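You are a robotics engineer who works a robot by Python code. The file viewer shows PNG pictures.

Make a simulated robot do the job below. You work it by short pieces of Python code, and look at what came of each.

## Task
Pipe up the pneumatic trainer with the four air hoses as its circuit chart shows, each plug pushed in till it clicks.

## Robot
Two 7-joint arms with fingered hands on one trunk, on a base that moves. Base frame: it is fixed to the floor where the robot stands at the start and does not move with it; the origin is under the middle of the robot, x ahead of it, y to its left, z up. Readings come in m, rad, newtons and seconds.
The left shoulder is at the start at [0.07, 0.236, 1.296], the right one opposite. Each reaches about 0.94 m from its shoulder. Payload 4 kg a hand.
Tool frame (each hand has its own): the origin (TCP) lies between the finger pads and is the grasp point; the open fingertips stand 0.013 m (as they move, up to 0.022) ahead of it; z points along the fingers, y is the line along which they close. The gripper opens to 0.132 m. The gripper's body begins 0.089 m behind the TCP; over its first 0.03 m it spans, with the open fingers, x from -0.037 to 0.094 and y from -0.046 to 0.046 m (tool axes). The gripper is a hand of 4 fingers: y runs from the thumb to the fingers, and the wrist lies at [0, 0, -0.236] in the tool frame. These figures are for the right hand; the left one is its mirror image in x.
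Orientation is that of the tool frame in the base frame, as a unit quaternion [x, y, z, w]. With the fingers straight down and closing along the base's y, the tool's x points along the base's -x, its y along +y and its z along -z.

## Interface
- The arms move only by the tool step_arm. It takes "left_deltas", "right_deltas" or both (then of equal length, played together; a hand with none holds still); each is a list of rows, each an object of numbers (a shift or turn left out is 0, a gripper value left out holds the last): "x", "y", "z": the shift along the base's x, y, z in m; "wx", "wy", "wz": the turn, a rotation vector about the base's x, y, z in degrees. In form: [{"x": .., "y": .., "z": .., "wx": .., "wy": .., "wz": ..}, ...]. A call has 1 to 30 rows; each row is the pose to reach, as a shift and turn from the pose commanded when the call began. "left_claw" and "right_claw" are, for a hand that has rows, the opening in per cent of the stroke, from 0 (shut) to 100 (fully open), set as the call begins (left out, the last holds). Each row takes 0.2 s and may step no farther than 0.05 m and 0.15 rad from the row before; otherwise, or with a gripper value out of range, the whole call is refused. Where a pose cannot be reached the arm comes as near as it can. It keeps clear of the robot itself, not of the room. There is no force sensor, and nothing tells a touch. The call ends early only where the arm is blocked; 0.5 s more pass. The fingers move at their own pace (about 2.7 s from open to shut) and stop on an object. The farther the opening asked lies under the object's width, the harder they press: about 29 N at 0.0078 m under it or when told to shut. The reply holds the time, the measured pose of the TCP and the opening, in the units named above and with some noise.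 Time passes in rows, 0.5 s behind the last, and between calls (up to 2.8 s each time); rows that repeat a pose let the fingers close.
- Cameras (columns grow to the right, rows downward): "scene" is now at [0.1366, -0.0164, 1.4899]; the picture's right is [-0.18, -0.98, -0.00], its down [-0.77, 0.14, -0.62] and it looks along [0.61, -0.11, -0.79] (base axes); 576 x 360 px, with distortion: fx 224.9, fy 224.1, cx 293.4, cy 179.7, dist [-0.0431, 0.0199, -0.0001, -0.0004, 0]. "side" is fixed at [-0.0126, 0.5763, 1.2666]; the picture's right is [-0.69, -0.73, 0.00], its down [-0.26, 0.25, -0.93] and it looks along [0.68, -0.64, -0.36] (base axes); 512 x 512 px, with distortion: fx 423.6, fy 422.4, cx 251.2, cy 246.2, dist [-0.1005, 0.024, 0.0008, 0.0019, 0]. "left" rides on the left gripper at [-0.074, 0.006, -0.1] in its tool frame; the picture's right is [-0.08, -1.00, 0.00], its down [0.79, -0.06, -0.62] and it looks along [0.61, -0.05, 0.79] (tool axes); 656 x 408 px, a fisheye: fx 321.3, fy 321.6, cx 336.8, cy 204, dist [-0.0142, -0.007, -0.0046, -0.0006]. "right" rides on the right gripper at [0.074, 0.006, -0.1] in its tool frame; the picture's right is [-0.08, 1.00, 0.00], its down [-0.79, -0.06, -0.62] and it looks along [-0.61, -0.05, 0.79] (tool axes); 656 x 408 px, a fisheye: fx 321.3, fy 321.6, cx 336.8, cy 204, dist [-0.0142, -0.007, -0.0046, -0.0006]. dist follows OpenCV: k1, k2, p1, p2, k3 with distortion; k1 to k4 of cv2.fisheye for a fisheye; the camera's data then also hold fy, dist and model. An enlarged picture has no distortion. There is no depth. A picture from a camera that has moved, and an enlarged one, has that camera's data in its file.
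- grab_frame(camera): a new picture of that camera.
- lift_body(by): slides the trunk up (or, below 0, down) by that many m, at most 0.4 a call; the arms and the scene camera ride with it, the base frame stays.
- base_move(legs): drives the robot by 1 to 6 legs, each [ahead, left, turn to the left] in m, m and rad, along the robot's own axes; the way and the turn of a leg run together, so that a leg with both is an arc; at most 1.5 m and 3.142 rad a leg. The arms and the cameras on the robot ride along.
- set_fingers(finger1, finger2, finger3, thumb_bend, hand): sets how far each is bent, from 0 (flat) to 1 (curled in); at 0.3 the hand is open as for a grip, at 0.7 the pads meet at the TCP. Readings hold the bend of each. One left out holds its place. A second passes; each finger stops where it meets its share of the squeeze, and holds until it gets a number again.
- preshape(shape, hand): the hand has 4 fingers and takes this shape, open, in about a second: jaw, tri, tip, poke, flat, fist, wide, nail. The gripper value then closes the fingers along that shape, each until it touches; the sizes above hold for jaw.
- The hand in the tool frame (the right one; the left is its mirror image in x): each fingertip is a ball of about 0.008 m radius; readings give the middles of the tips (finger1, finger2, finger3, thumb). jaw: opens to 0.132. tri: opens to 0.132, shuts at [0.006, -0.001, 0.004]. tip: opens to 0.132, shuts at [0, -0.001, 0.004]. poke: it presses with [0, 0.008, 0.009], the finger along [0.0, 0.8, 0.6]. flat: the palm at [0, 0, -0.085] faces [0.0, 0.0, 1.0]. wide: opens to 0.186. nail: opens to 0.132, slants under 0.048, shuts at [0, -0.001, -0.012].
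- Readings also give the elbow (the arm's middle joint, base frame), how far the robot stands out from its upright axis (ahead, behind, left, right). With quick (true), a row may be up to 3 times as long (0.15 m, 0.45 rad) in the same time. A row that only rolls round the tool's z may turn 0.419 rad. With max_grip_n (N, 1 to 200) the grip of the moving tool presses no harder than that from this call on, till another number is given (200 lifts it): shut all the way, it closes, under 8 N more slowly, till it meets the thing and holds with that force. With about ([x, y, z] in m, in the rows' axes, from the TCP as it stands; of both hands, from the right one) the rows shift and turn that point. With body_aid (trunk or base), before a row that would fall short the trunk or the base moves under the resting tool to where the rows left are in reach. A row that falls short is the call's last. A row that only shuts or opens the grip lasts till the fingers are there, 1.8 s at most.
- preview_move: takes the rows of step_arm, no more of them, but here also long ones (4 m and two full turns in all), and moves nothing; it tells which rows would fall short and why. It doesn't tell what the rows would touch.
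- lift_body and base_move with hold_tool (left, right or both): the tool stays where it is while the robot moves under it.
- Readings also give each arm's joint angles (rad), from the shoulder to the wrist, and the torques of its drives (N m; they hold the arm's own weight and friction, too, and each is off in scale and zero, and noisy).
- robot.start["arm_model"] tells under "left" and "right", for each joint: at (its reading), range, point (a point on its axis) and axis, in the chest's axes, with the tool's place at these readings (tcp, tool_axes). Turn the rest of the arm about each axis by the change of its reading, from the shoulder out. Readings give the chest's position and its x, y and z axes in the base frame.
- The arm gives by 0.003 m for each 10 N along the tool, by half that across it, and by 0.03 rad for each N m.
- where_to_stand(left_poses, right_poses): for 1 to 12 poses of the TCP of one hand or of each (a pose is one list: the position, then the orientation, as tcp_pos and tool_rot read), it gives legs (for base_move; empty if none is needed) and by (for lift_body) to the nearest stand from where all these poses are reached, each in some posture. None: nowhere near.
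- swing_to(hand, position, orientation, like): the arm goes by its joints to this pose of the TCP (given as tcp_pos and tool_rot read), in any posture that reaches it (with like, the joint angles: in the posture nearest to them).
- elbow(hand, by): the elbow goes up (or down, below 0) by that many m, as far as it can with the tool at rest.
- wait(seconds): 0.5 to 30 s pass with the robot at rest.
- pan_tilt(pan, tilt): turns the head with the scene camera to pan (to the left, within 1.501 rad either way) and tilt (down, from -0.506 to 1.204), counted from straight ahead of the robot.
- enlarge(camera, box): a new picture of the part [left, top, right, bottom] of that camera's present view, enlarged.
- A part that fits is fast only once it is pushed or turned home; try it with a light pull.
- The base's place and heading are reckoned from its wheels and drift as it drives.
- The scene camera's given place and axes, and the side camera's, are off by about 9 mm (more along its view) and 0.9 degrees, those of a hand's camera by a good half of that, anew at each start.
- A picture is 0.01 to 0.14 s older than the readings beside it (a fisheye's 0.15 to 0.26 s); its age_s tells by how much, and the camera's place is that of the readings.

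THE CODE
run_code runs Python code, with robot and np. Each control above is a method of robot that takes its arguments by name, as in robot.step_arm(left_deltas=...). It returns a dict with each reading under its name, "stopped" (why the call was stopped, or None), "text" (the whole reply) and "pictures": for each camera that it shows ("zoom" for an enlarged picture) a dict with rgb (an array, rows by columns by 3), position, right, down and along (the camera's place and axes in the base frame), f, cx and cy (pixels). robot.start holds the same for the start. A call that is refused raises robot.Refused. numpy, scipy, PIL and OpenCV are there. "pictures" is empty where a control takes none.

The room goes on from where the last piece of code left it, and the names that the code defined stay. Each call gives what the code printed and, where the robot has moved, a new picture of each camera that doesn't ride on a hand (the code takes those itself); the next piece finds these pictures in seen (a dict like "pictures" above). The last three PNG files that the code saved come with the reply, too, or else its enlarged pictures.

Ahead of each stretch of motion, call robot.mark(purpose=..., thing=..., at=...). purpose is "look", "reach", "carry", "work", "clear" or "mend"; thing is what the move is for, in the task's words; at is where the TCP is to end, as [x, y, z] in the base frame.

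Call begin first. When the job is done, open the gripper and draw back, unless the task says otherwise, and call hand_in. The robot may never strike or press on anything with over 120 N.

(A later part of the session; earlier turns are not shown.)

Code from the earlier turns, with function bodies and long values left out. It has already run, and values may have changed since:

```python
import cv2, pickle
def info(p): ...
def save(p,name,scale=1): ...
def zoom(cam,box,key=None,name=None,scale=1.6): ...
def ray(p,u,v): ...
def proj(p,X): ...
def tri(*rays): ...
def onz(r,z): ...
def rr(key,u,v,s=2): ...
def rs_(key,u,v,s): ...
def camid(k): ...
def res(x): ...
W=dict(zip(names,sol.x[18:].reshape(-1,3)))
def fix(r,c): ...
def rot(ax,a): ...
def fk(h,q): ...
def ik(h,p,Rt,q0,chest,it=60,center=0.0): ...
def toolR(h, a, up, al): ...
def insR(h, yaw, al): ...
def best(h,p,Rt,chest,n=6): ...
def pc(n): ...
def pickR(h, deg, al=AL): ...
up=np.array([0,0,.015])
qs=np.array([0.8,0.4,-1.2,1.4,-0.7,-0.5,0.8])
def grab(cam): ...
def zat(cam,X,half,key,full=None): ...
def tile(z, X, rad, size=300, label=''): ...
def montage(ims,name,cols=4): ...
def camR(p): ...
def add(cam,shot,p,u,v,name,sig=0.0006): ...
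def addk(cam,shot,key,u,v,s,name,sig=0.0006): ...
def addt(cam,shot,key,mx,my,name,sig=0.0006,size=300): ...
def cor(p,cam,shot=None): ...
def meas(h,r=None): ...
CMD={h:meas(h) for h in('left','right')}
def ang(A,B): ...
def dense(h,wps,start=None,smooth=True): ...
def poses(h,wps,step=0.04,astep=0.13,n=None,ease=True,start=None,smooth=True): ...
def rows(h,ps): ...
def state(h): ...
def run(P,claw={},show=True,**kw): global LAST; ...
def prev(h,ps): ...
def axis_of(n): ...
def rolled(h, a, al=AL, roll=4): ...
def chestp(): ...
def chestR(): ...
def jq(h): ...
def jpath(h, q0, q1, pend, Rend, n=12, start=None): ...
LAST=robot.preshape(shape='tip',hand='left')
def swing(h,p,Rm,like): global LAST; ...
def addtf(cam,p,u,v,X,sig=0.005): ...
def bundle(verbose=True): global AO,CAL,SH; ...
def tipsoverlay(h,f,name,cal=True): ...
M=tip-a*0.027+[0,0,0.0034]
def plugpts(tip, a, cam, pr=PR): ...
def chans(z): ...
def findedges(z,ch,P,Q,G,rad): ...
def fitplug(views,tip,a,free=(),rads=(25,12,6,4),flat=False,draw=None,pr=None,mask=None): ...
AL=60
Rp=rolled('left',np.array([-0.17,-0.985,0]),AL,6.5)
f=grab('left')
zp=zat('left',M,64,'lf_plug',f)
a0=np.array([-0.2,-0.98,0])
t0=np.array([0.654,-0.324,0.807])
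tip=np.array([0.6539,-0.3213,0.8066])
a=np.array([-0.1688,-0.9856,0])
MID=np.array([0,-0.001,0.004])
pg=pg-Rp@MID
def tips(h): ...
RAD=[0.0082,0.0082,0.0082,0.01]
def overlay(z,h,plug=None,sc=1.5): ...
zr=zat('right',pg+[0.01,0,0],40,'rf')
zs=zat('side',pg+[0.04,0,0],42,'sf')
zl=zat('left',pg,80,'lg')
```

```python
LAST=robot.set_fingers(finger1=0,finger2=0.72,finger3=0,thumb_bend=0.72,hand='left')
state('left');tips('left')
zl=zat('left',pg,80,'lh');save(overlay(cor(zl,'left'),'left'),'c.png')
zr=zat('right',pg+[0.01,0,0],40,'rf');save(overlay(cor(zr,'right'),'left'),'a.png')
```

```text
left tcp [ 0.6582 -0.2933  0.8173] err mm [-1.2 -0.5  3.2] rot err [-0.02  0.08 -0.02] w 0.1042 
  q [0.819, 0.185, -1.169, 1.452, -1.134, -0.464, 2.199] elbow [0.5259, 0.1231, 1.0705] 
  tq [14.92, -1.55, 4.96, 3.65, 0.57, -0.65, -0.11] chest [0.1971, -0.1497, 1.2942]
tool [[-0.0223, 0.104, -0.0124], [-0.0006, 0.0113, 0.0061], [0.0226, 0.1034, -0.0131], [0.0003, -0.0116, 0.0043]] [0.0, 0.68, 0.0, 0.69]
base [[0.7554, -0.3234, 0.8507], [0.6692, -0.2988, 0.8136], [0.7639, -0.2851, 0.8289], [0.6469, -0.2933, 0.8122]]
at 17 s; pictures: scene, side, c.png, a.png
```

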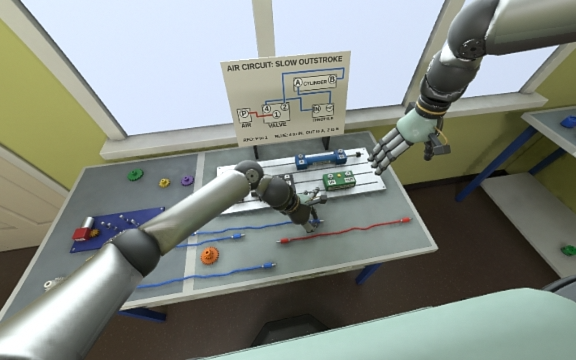

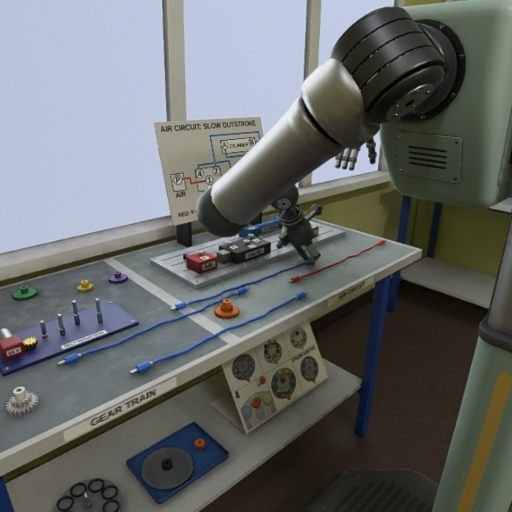

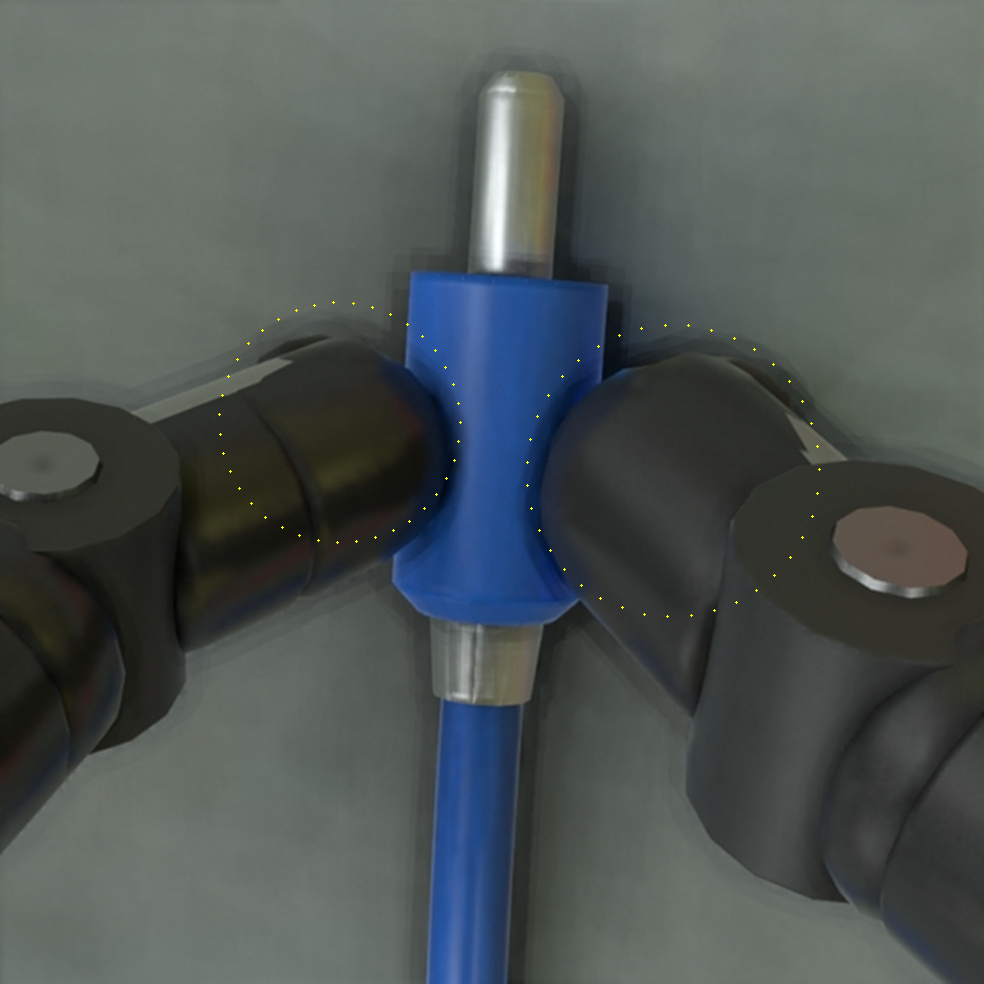

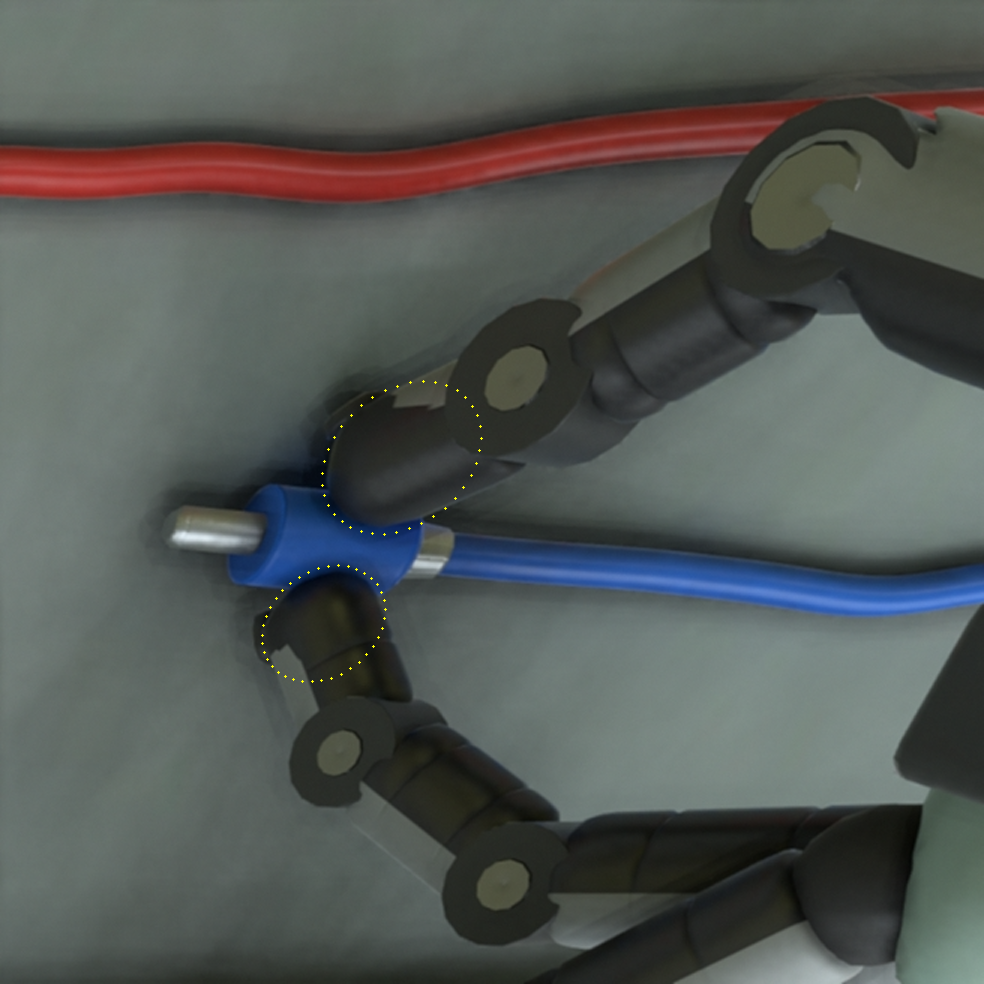

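```python
def occl(h,z):
    p,Rm=meas(h);ft=p+np.array(LAST[h+'_fingertips'])@Rm.T
    def m(P,G,tip,a):
        w=np.ones(len(P));s=(tip-P)@a;sf=(tip-(ft[1]+ft[3])/2)@a
        w[(G==1)&(s>sf-0.008)]=0
        return w
    return m
print(fitplug([cor(zl,'left')],tip+[0.002,0,0],a,flat=True,mask=occl('left',zl),draw='b.png')[:2])
robot.mark(purpose='carry',thing='first blue hose plug',at=[float(v) for v in pg+[0,0,0.028]])
run({'left':poses('left',[(pg+[0,0,0.028],Rp)],n=5)})
tips('left')
zl=zat('left',CMD['left'][0],80,'lh');save(overlay(cor(zl,'left'),'left'),'c.png')
zs=zat('side',pg+[0.0,0.04,0.01],42,'sf');save(overlay(cor(zs,'side'),'left',None,2.2),'a.png')
```

```text
(array([ 0.6548, -0.3215,  0.8062]), array([-0.1671, -0.9859, -0.    ]))
left tcp [ 0.6602 -0.2927  0.8425] err mm [0.8 0.1 0.4] rot err [ 0.09  0.13 -0.1 ] w 0.0989 
  q [0.843, 0.187, -1.143, 1.506, -1.201, -0.475, 2.272] elbow [0.5311, 0.12, 1.076] 
  tq [17.07, -4.34, 7.13, 5.75, 0.68, 0.24, 0.01] chest [0.1993, -0.1511, 1.2945]
tool [[-0.0223, 0.104, -0.0124], [0.0, 0.0075, 0.0038], [0.0226, 0.1034, -0.0131], [-0.0004, -0.0064, 0.0038]] [0.0, 0.71, 0.0, 0.7]
base [[0.7574, -0.323, 0.8758], [0.6676, -0.2959, 0.8401], [0.7659, -0.2846, 0.854], [0.6539, -0.2939, 0.8387]]
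at 19 s; pictures: scene, side, b.png, c.png, a.png
```

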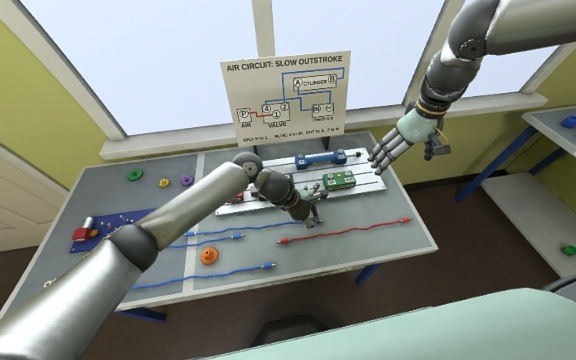

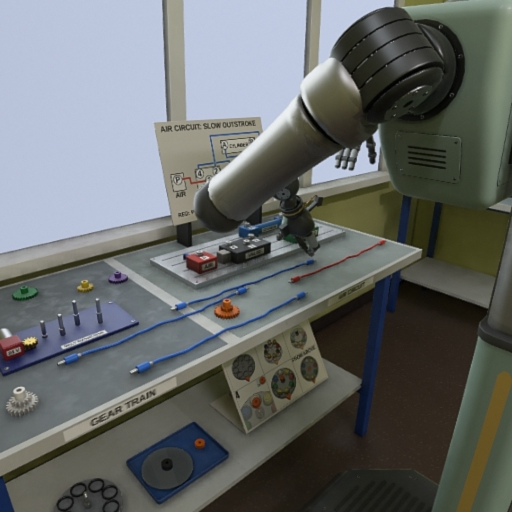

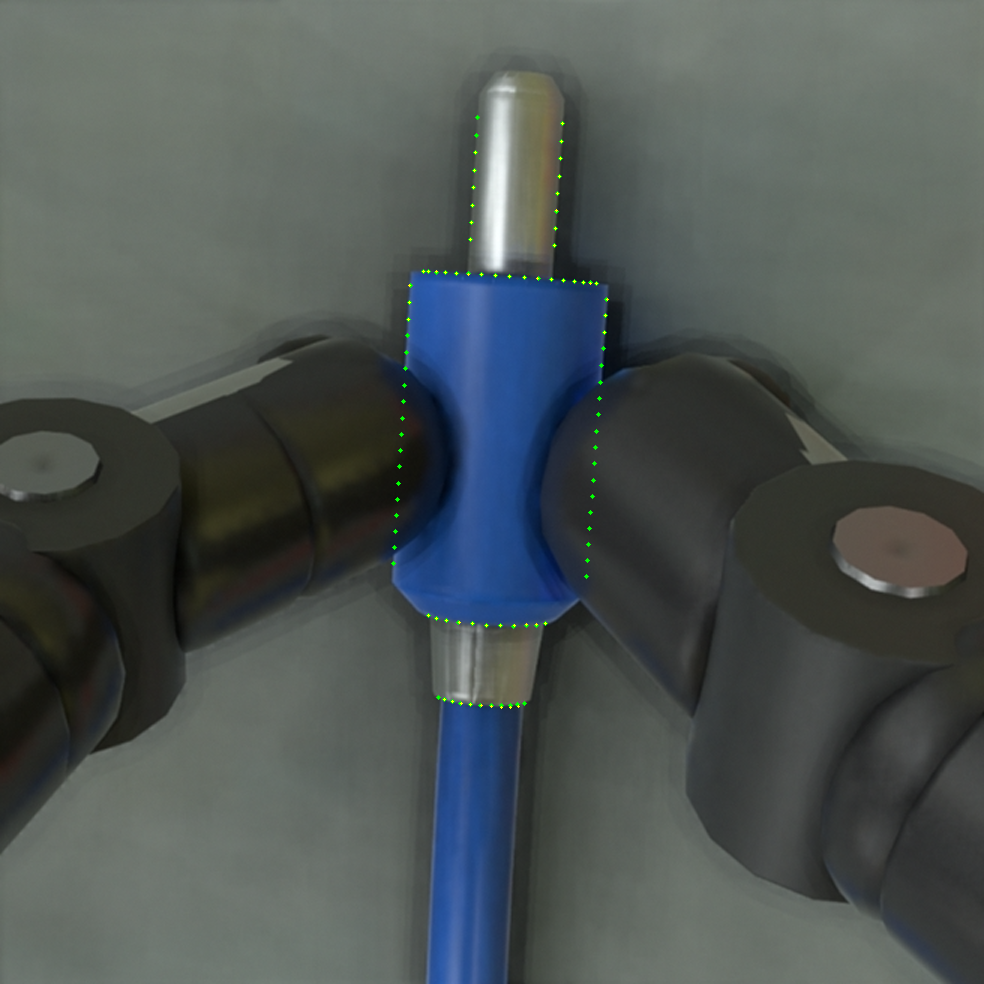

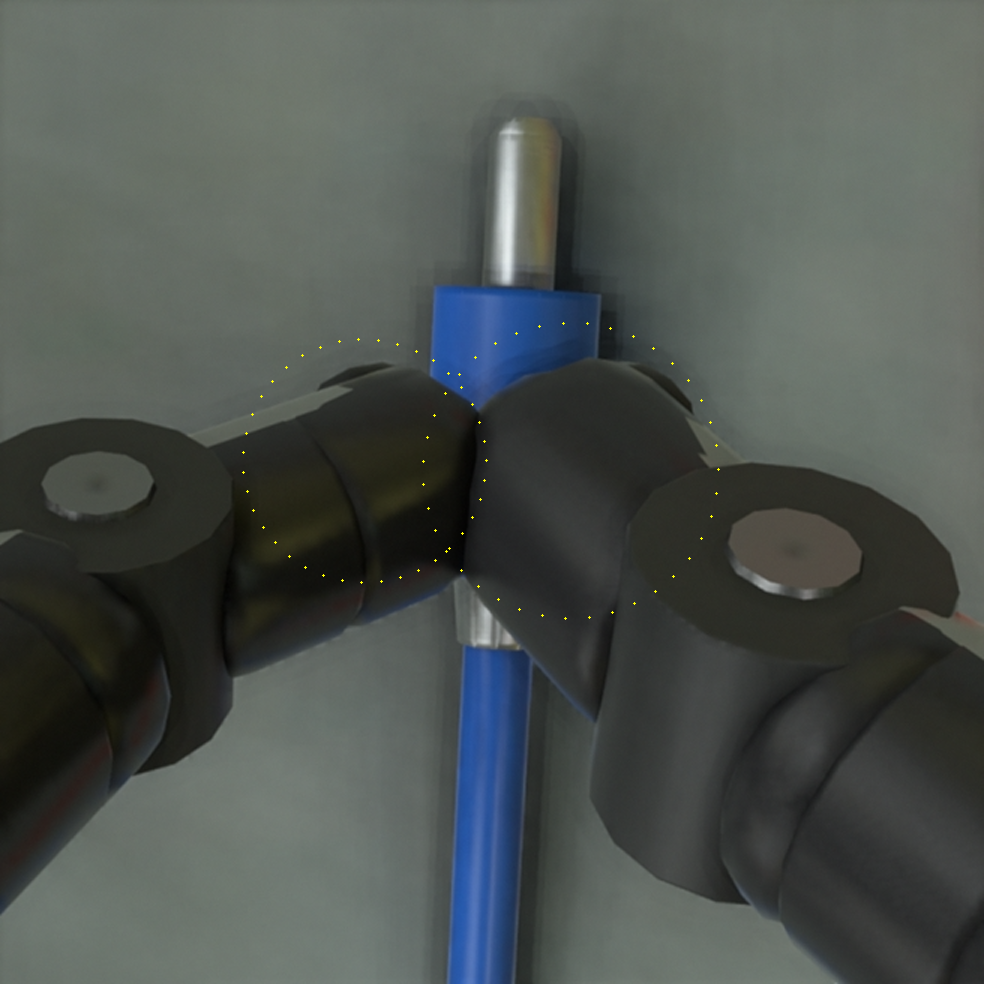

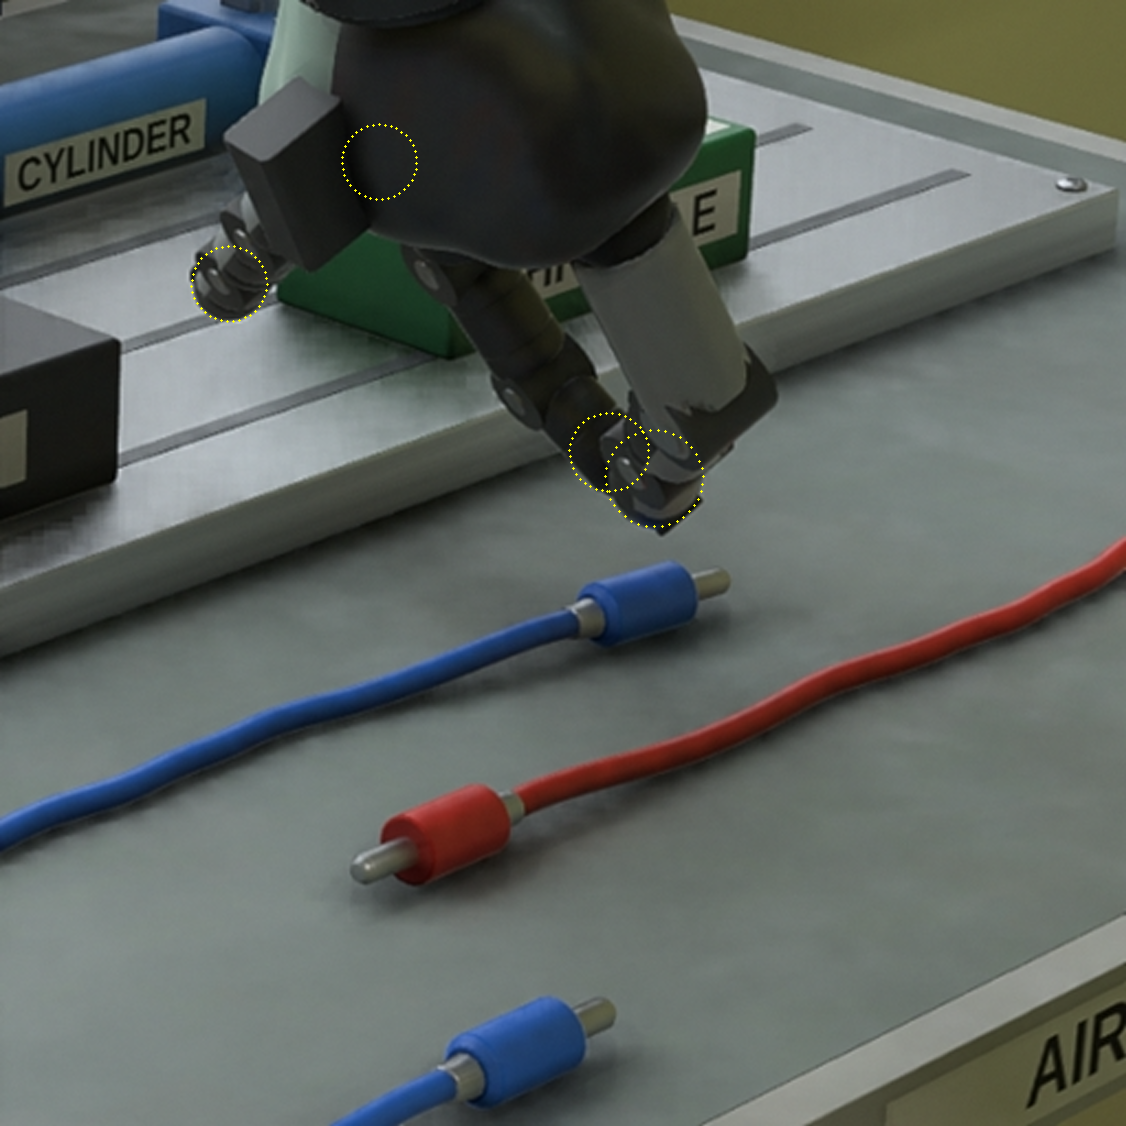

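```python
robot.mark(purpose='mend',thing='first blue hose plug',at=[0.659,-0.296,0.835])
LAST=robot.preshape(shape='nail',hand='left');tips('left')
Rn=rolled('left',a,70,5)
run({'left':poses('left',[(np.array([0.6595,-0.296,0.838]),Rn)],n=9)},{'left':19})
tips('left')
f=grab('left');save(f,'l.png',1.5)
zs=zat('side',pg+[0.0,0.02,0.02],42,'sf');save(overlay(cor(zs,'side'),'left',None,2.2),'a.png')
zr=zat('right',pg+[0.01,0,0.02],40,'rf');save(overlay(cor(zr,'right'),'left'),'b.png')
```

```text
tool [[-0.0235, 0.103, -0.0117], [0.0003, 0.0713, 0.0059], [0.0231, 0.1032, -0.0117], [-0.0003, -0.0714, 0.0046]] [0.0, 0.31, 0.0, 0.32]
base [[0.7565, -0.3248, 0.8749], [0.7304, -0.3082, 0.8445], [0.7661, -0.2855, 0.8518], [0.5906, -0.2837, 0.8301]]
left tcp [ 0.66   -0.2961  0.8378] err mm [ 0.5 -0.1 -0.2] rot err [-0.28 -0.11 -0.19] w 0.03 
  q [0.976, 0.08, -1.276, 1.417, -1.297, -0.508, 2.45] elbow [0.5584, 0.0825, 1.1034] 
  tq [17.41, -4.01, 7.51, 4.87, 0.5, 0.17, -0.04] chest [0.1993, -0.1514, 1.2945]
tool [[-0.0235, 0.103, -0.0117], [-0.0001, 0.0215, -0.011], [0.0237, 0.102, -0.0116], [0.0007, -0.027, -0.0137]] [0.0, 0.67, 0.01, 0.46]
base [[0.7563, -0.3311, 0.8661], [0.6808, -0.296, 0.85], [0.7643, -0.2876, 0.8496], [0.6333, -0.286, 0.8479]]
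at 22 s; pictures: scene, side, l.png, a.png, b.png
```

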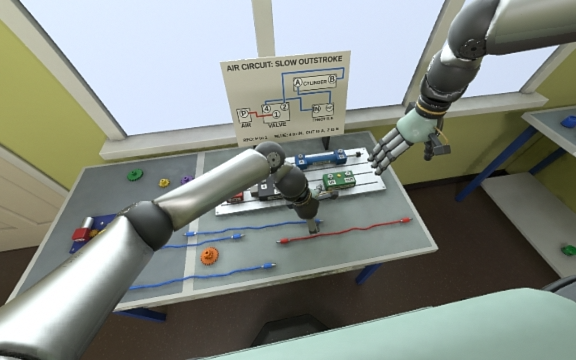

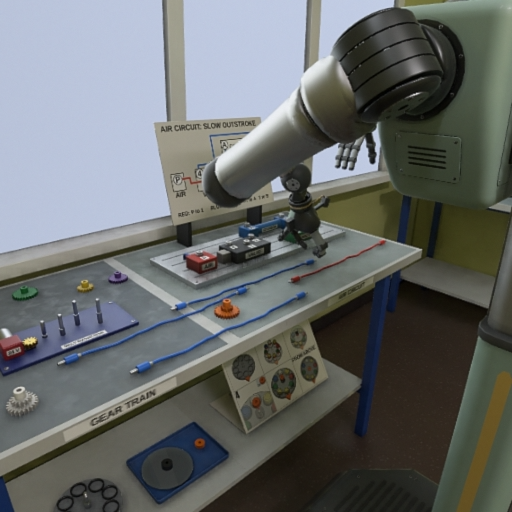

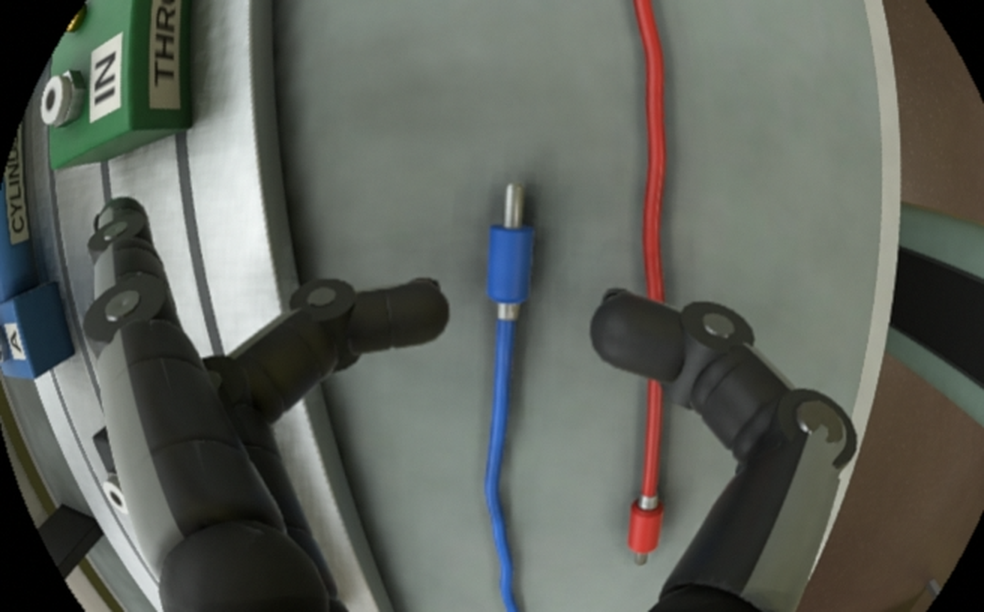

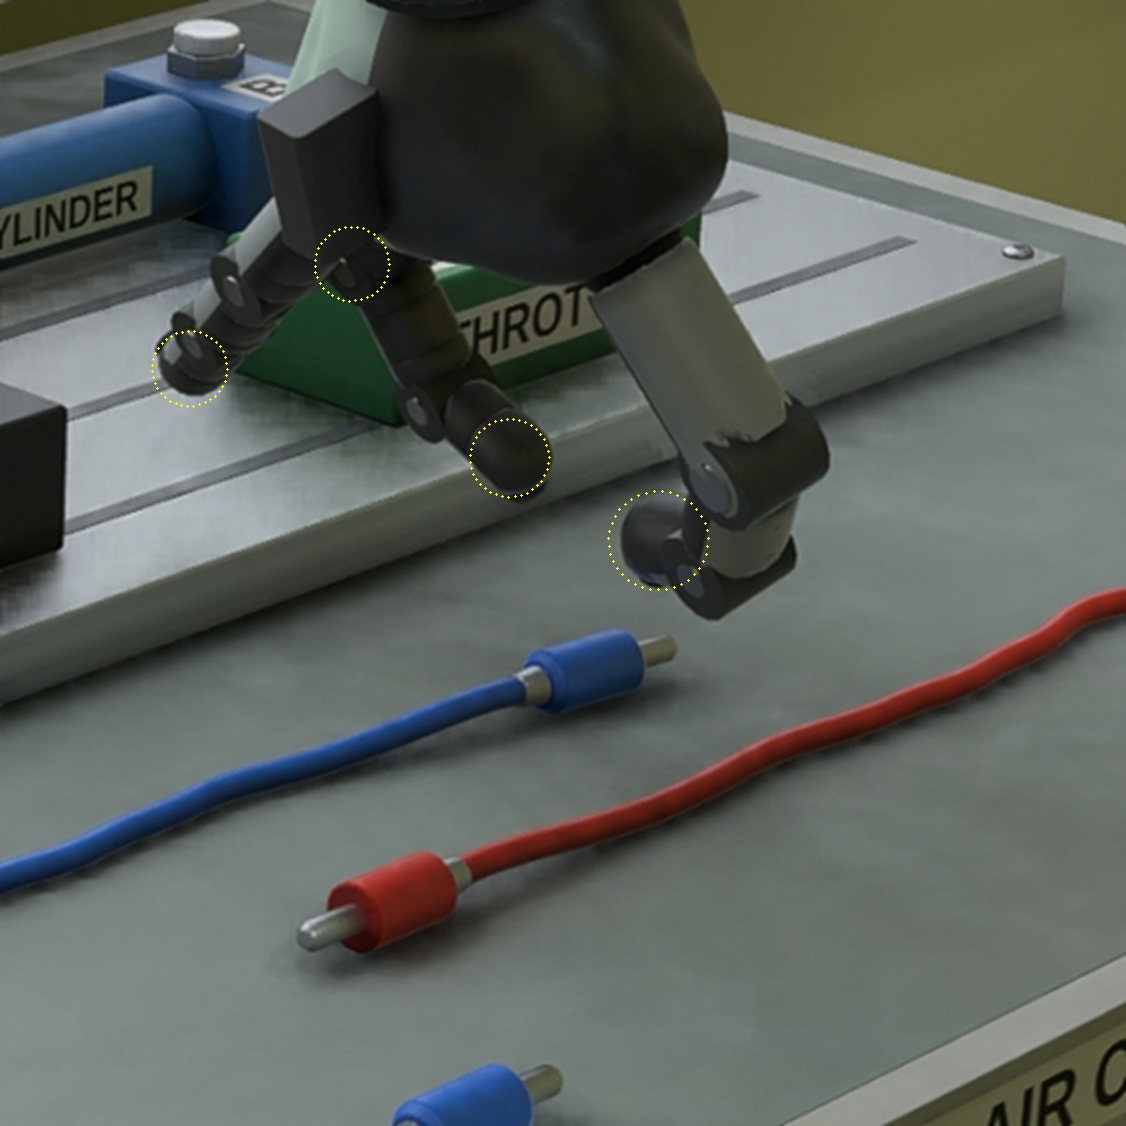

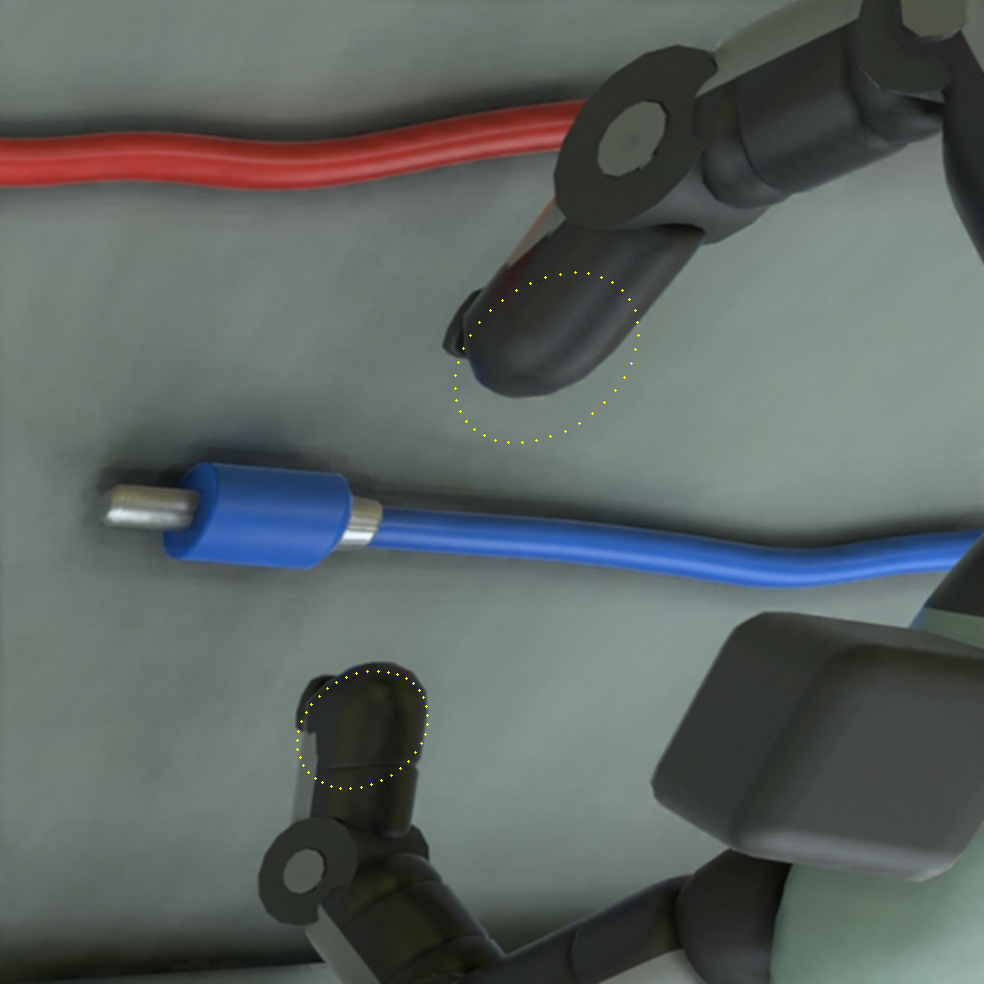

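```python
qin=np.array([0.45,0.25,-0.9,1.1,-0.37,-1.75,-2.1])
for al in (50,55):
  for ch in [(0.2,-.15,1.36),(0.2,-.15,1.40),(0.2,-.15,1.45),(0.2,-.1,1.40),(0.2,-.1,1.45)]:
    s=''
    J=[('left','b1L',pc('b1L'),pickR('left',84,al),qin),('right','b1R',pc('b1R'),pickR('right',-99.5,al),qin),('left','b2L',pc('b2L'),pickR('left',89,al),qin),('left','b3L',pc('b3L'),pickR('left',88,al),qin),('right','redR',pc('redR'),pickR('right',-91,al),qin)]
    J+=[('left',n,W[n]+up,insR('left',y,al),qs) for n,y in [('2',60),('A',50),('4',60),('P',45)]]+[('right',n,W[n]+up,insR('right',y,al),qs) for n,y in [('B',-45),('OUT',-60),('IN',-10),('1',-10)]]
    for h,n,p,Rt,q0 in J:
        q,e,m,el=ik(h,p,Rt,q0,np.array(ch),center=0.15)
        s+=f' {h[0]}{n}:'+(f'{m:.2f}' if e<1e-3 else 'X')
    print(al,ch,s)
```

```text
50 (0.2, -0.15, 1.36)  lb1L:0.10 rb1R:X lb2L:0.47 lb3L:0.25 rredR:0.24 l2:0.79 lA:0.42 l4:0.97 lP:0.93 rB:0.93 rOUT:0.94 rIN:0.71 r1:0.81
50 (0.2, -0.15, 1.4)  lb1L:0.22 rb1R:0.06 lb2L:0.53 lb3L:0.35 rredR:0.35 l2:0.73 lA:0.32 l4:0.92 lP:1.04 rB:0.76 rOUT:0.99 rIN:0.82 r1:0.89
50 (0.2, -0.15, 1.45)  lb1L:0.41 rb1R:0.25 lb2L:0.66 lb3L:0.49 rredR:0.51 l2:0.65 lA:X l4:0.83 lP:1.07 rB:0.44 rOUT:0.93 rIN:0.98 r1:0.82
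50 (0.2, -0.1, 1.4)  lb1L:0.18 rb1R:0.07 lb2L:0.48 lb3L:0.26 rredR:0.46 l2:0.61 lA:X l4:0.81 lP:1.05 rB:0.58 rOUT:0.95 rIN:0.84 r1:0.87
50 (0.2, -0.1, 1.45)  lb1L:0.38 rb1R:0.24 lb2L:0.63 lb3L:0.39 rredR:0.64 l2:0.52 lA:X l4:0.73 lP:0.98 rB:X rOUT:0.77 rIN:1.01 r1:0.93
55 (0.2, -0.15, 1.36)  lb1L:0.14 rb1R:X lb2L:0.43 lb3L:0.30 rredR:0.27 l2:0.81 lA:0.45 l4:0.99 lP:0.94 rB:0.92 rOUT:1.04 rIN:0.72 r1:0.83
55 (0.2, -0.15, 1.4)  lb1L:0.25 rb1R:0.09 lb2L:0.49 lb3L:0.41 rredR:0.40 l2:0.75 lA:0.35 l4:0.93 lP:1.06 rB:0.74 rOUT:1.08 rIN:0.84 r1:0.87
55 (0.2, -0.15, 1.45)  lb1L:0.45 rb1R:0.26 lb2L:0.63 lb3L:0.56 rredR:0.58 l2:0.66 lA:X l4:0.84 lP:1.07 rB:0.35 rOUT:0.87 rIN:1.02 r1:0.80
55 (0.2, -0.1, 1.4)  lb1L:0.22 rb1R:0.10 lb2L:0.50 lb3L:0.31 rredR:0.51 l2:0.63 lA:X l4:0.83 lP:1.06 rB:0.54 rOUT:0.94 rIN:0.86 r1:0.90
55 (0.2, -0.1, 1.45)  lb1L:0.41 rb1R:0.27 lb2L:0.59 lb3L:0.45 rredR:0.60 l2:0.54 lA:X l4:0.74 lP:0.98 rB:X rOUT:0.69 rIN:1.04 r1:0.92
at 22 s; pictures: none, as the robot has not moved
```

```python
AL=52
ch=chestp()+[0,0,0.14]
aL=axis_of('b1L');cL=W['b1L_tip']-aL*0.027;print(aL,cL,W['gear'])
RL=rolled('left',aL,AL,1)
peL=cL+[0,-0.005,0.06]
q1,e,m,el=ik('left',peL,RL,qin,ch,center=0.15);print(q1,e,m,el)
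q2,e,m,el=ik('left',cL+[0,0,.007],RL,q1,ch,center=0.15);print(q2,e,m,el)
q0=jq('left')
for t in np.linspace(0,1,9):
    p,Rm,P,A=fk('left',q0+(q1-q0)*t);print((p+ch).round(3),Rm[:,2].round(2),(p+ch+Rm@[0,.103,-.012]).round(3),(P[3]+ch).round(2))
print(LAST['trunk travel left (down, up)'])
```

```text
[0.1074 0.9942 0.    ] [0.6903 0.1111 0.8089] [0.6061 0.0519 0.8329]
[ 0.3434  0.2716 -0.6333  1.3705 -0.6982 -1.8611 -2.0563] 4.848357780617703e-05 0.14605335558822374 [0.4045 0.1604 1.1238]
[ 0.441   0.2672 -0.773   1.1327 -0.8534 -1.6803 -1.807 ] 3.532200440322226e-05 0.32679691983672 [0.4321 0.1557 1.1365]
[ 0.658 -0.296  0.981] [ 0.03 -0.35 -0.93] [ 0.759 -0.309  1.003] [0.56 0.08 1.25]
[ 0.696 -0.285  0.972] [ 0.16 -0.35 -0.92] [ 0.777 -0.332  1.017] [0.55 0.09 1.23]
[ 0.731 -0.259  0.96 ] [ 0.28 -0.29 -0.91] [ 0.779 -0.334  1.012] [0.53 0.1  1.21]
[ 0.758 -0.217  0.945] [ 0.37 -0.19 -0.91] [ 0.771 -0.313  0.983] [0.51 0.11 1.19]
[ 0.774 -0.163  0.927] [ 0.41 -0.05 -0.91] [ 0.755 -0.264  0.936] [0.49 0.12 1.17]
[ 0.777 -0.1    0.908] [ 0.4   0.12 -0.91] [ 0.727 -0.188  0.887] [0.47 0.13 1.16]
[ 0.763 -0.031  0.89 ] [ 0.34  0.3  -0.89] [ 0.687 -0.09   0.854] [0.45 0.14 1.14]
[0.734 0.04  0.876] [ 0.22  0.47 -0.85] [0.636 0.014 0.852] [0.43 0.15 1.13]
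[0.69  0.106 0.869] [ 0.05  0.61 -0.79] [0.587 0.11  0.88 ] [0.4  0.16 1.12]
[-0.775, 0.165]
at 22 s; pictures: none, as the robot has not moved
```

```python
robot.mark(purpose='reach',thing='first blue hose, left plug',at=[float(v) for v in cL+[0,0,0.006]])
def ride(r_before):
    d=np.array(LAST['chest position'])-np.array(r_before['chest position']);return d
r0=LAST
LAST=robot.lift_body(by=0.145);print(LAST['stopped'],ride(r0))
for h in CMD: CMD[h]=meas(h)
LAST=robot.preshape(shape='tip',hand='left')
RL0=rolled('left',aL,57,1);peL=cL+[0,-0.005,0.075]
q1,e,m,el=ik('left',peL,RL0,q1,chestp(),center=0.15);print(q1,e,m)
swing('left',peL,RL0,q1)
tips('left')
f=grab('left');save(f,'l.png',1.5)
zp=zat('left',cL,60,'lj',cor(f,'left'))
print(fitplug([cor(zp,'left')],W['b1L_tip']-[0,0,.002],aL,flat=True,draw='a.png',rads=(45,25,12,6,4)))
```

```text
None [ 0.0003 -0.0003  0.1457]
[ 0.289   0.2485 -0.49    1.4411 -0.7537 -1.8588 -2.1105] 5.1506919020038826e-05 0.1483203245055862
None 31.0
left tcp [0.6895 0.1052 0.8837] err mm [-0.8 -0.9 -0.2] rot err [ 0.1  -0.    0.21] w 0.1323 
  q [0.283, 0.241, -0.471, 1.452, -0.796, -1.873, -2.079] elbow [0.3866, 0.1552, 1.1235] 
  tq [12.6, 0.9, 2.92, 8.11, 0.13, -0.62, 0.02] chest [0.1982, -0.1505, 1.4399]
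tool [[-0.0228, 0.1014, -0.0117], [-0.0005, 0.0739, 0.0044], [0.0227, 0.1027, -0.0121], [0.0001, -0.077, 0.0043]] [0.01, 0.3, 0.01, 0.3]
base [[0.5904, 0.1283, 0.9077], [0.6162, 0.1157, 0.8816], [0.5847, 0.0904, 0.8833], [0.7662, 0.0995, 0.8787]]
(array([0.6936, 0.1413, 0.8055]), array([0.0767, 0.9971, 0.0004]), {'rs': 0.003, 'rb': 0.007, 's1': 0.014, 's2': 0.036, 's3': 0.03827, 'r3': 0.005, 'rf0': 0.0042, 'rf1': 0.0037, 's4': 0.0443}, 0.14787164003934986)
at 31 s; pictures: scene, side, l.png, a.png
```

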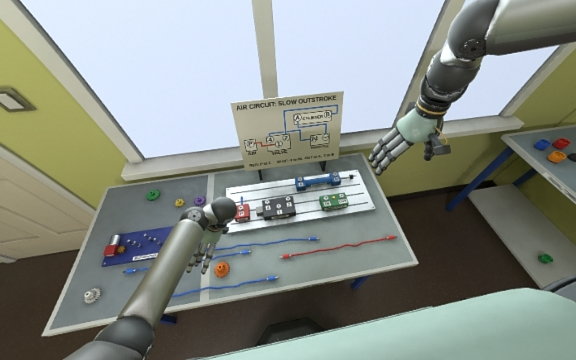

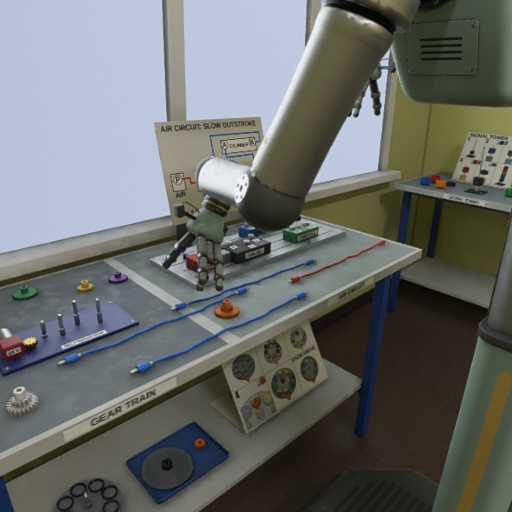

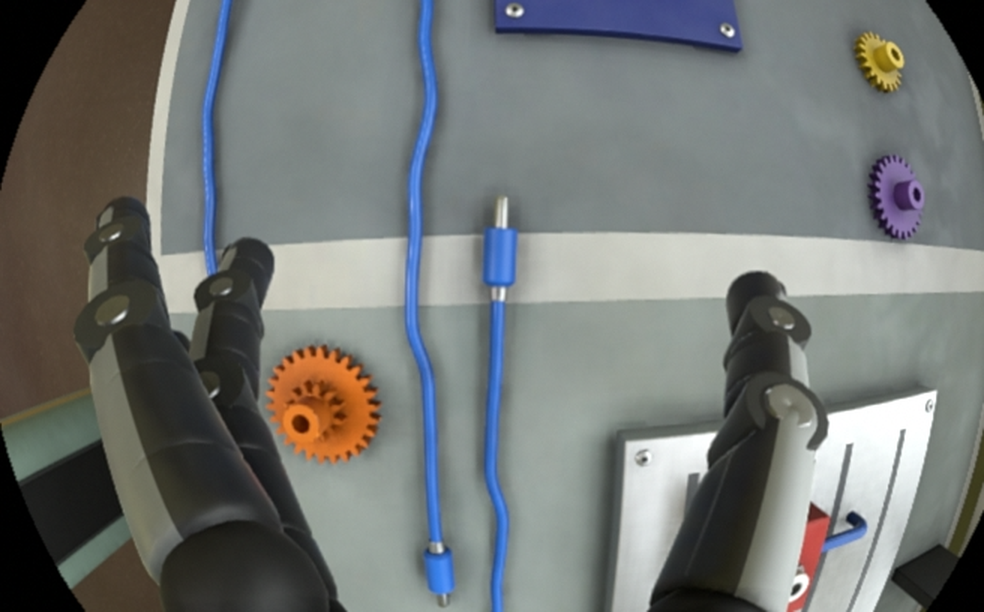

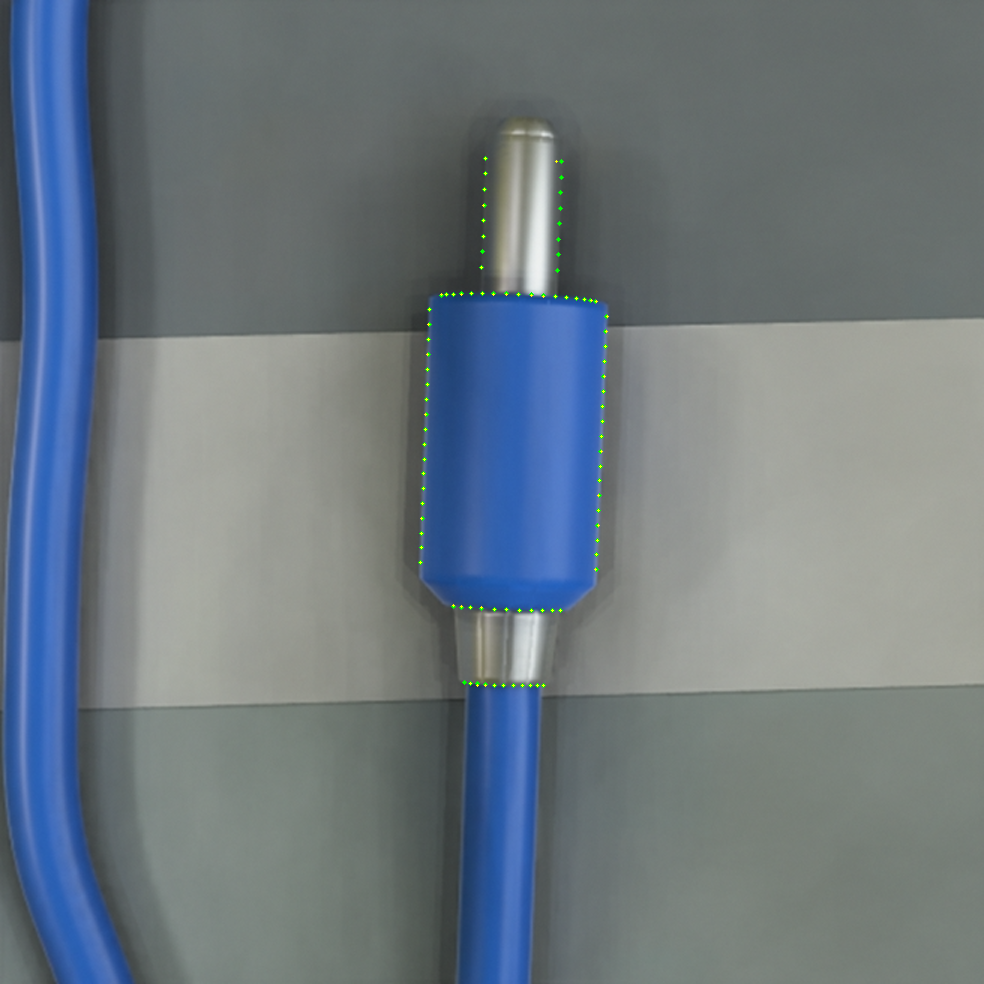

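```python
fc=cor(f,'left');print('gear',onz(ray(fc,301/1.5,425/1.5),0.831),'b2 hose',onz(ray(fc,413/1.5,260/1.5),0.803))
AL=50
tip=np.array([0.6936,0.1413,0.806]);a=np.array([0.0767,0.9971,0])
Rp=rolled('left',a,AL,0.5);MID=np.array([0,-0.001,0.004])
pg=tip-a*0.0265;pg[2]=0.8095;pg=pg-Rp@MID;print(pg)
ps=poses('left',[(pg+[0,0,0.03],Rp)],n=7);ps+=poses('left',[(pg,Rp)],n=5,start=ps[-1])
print(robot.preview_move(left_deltas=rows('left',ps))['text'])
run({'left':ps},{'left':17},max_grip_n=14)
tips('left')
zl=zat('left',pg,80,'lh');save(overlay(cor(zl,'left'),'left'),'c.png')
tp,aa,_,e=fitplug([cor(zl,'left')],tip,a,flat=True);print(tp,aa,e)
zs=zat('side',pg+[-0.04,0.0,0.01],46,'sf');save(overlay(cor(zs,'side'),'left',None,2.2),'a.png')
```

```text
gear [0.6074 0.0517 0.831 ] b2 hose [0.6544 0.1159 0.803 ]
[0.6904 0.1124 0.8126]
every row is in reach
left fingertips at the last pose, as now bent (base frame): [[0.59, 0.13, 0.837], [0.617, 0.121, 0.809], [0.586, 0.095, 0.808], [0.766, 0.109, 0.809]]
left tcp [0.691  0.1128 0.8142] err mm [0.6 0.4 1.6] rot err [ 0.1  -0.2   0.02] w 0.025 
  q [0.45, 0.271, -0.838, 1.117, -0.696, -1.682, -1.874] elbow [0.432, 0.1579, 1.1421] 
  tq [11.38, 0.34, 3.0, 5.92, -0.04, -0.11, -0.14] chest [0.1979, -0.1508, 1.44]
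tool [[-0.0236, 0.1022, -0.011], [0.0004, 0.017, 0.0039], [0.0231, 0.1022, -0.013], [-0.0008, -0.0231, 0.0035]] [0.01, 0.65, 0.0, 0.61]
base [[0.5901, 0.1315, 0.8384], [0.6742, 0.1163, 0.811], [0.5871, 0.0946, 0.8098], [0.7142, 0.1139, 0.8119]]
[0.6934 0.142  0.808 ] [0.0762 0.9971 0.0005] 0.11798667279634113
at 34 s; pictures: scene, side, c.png, a.png
```

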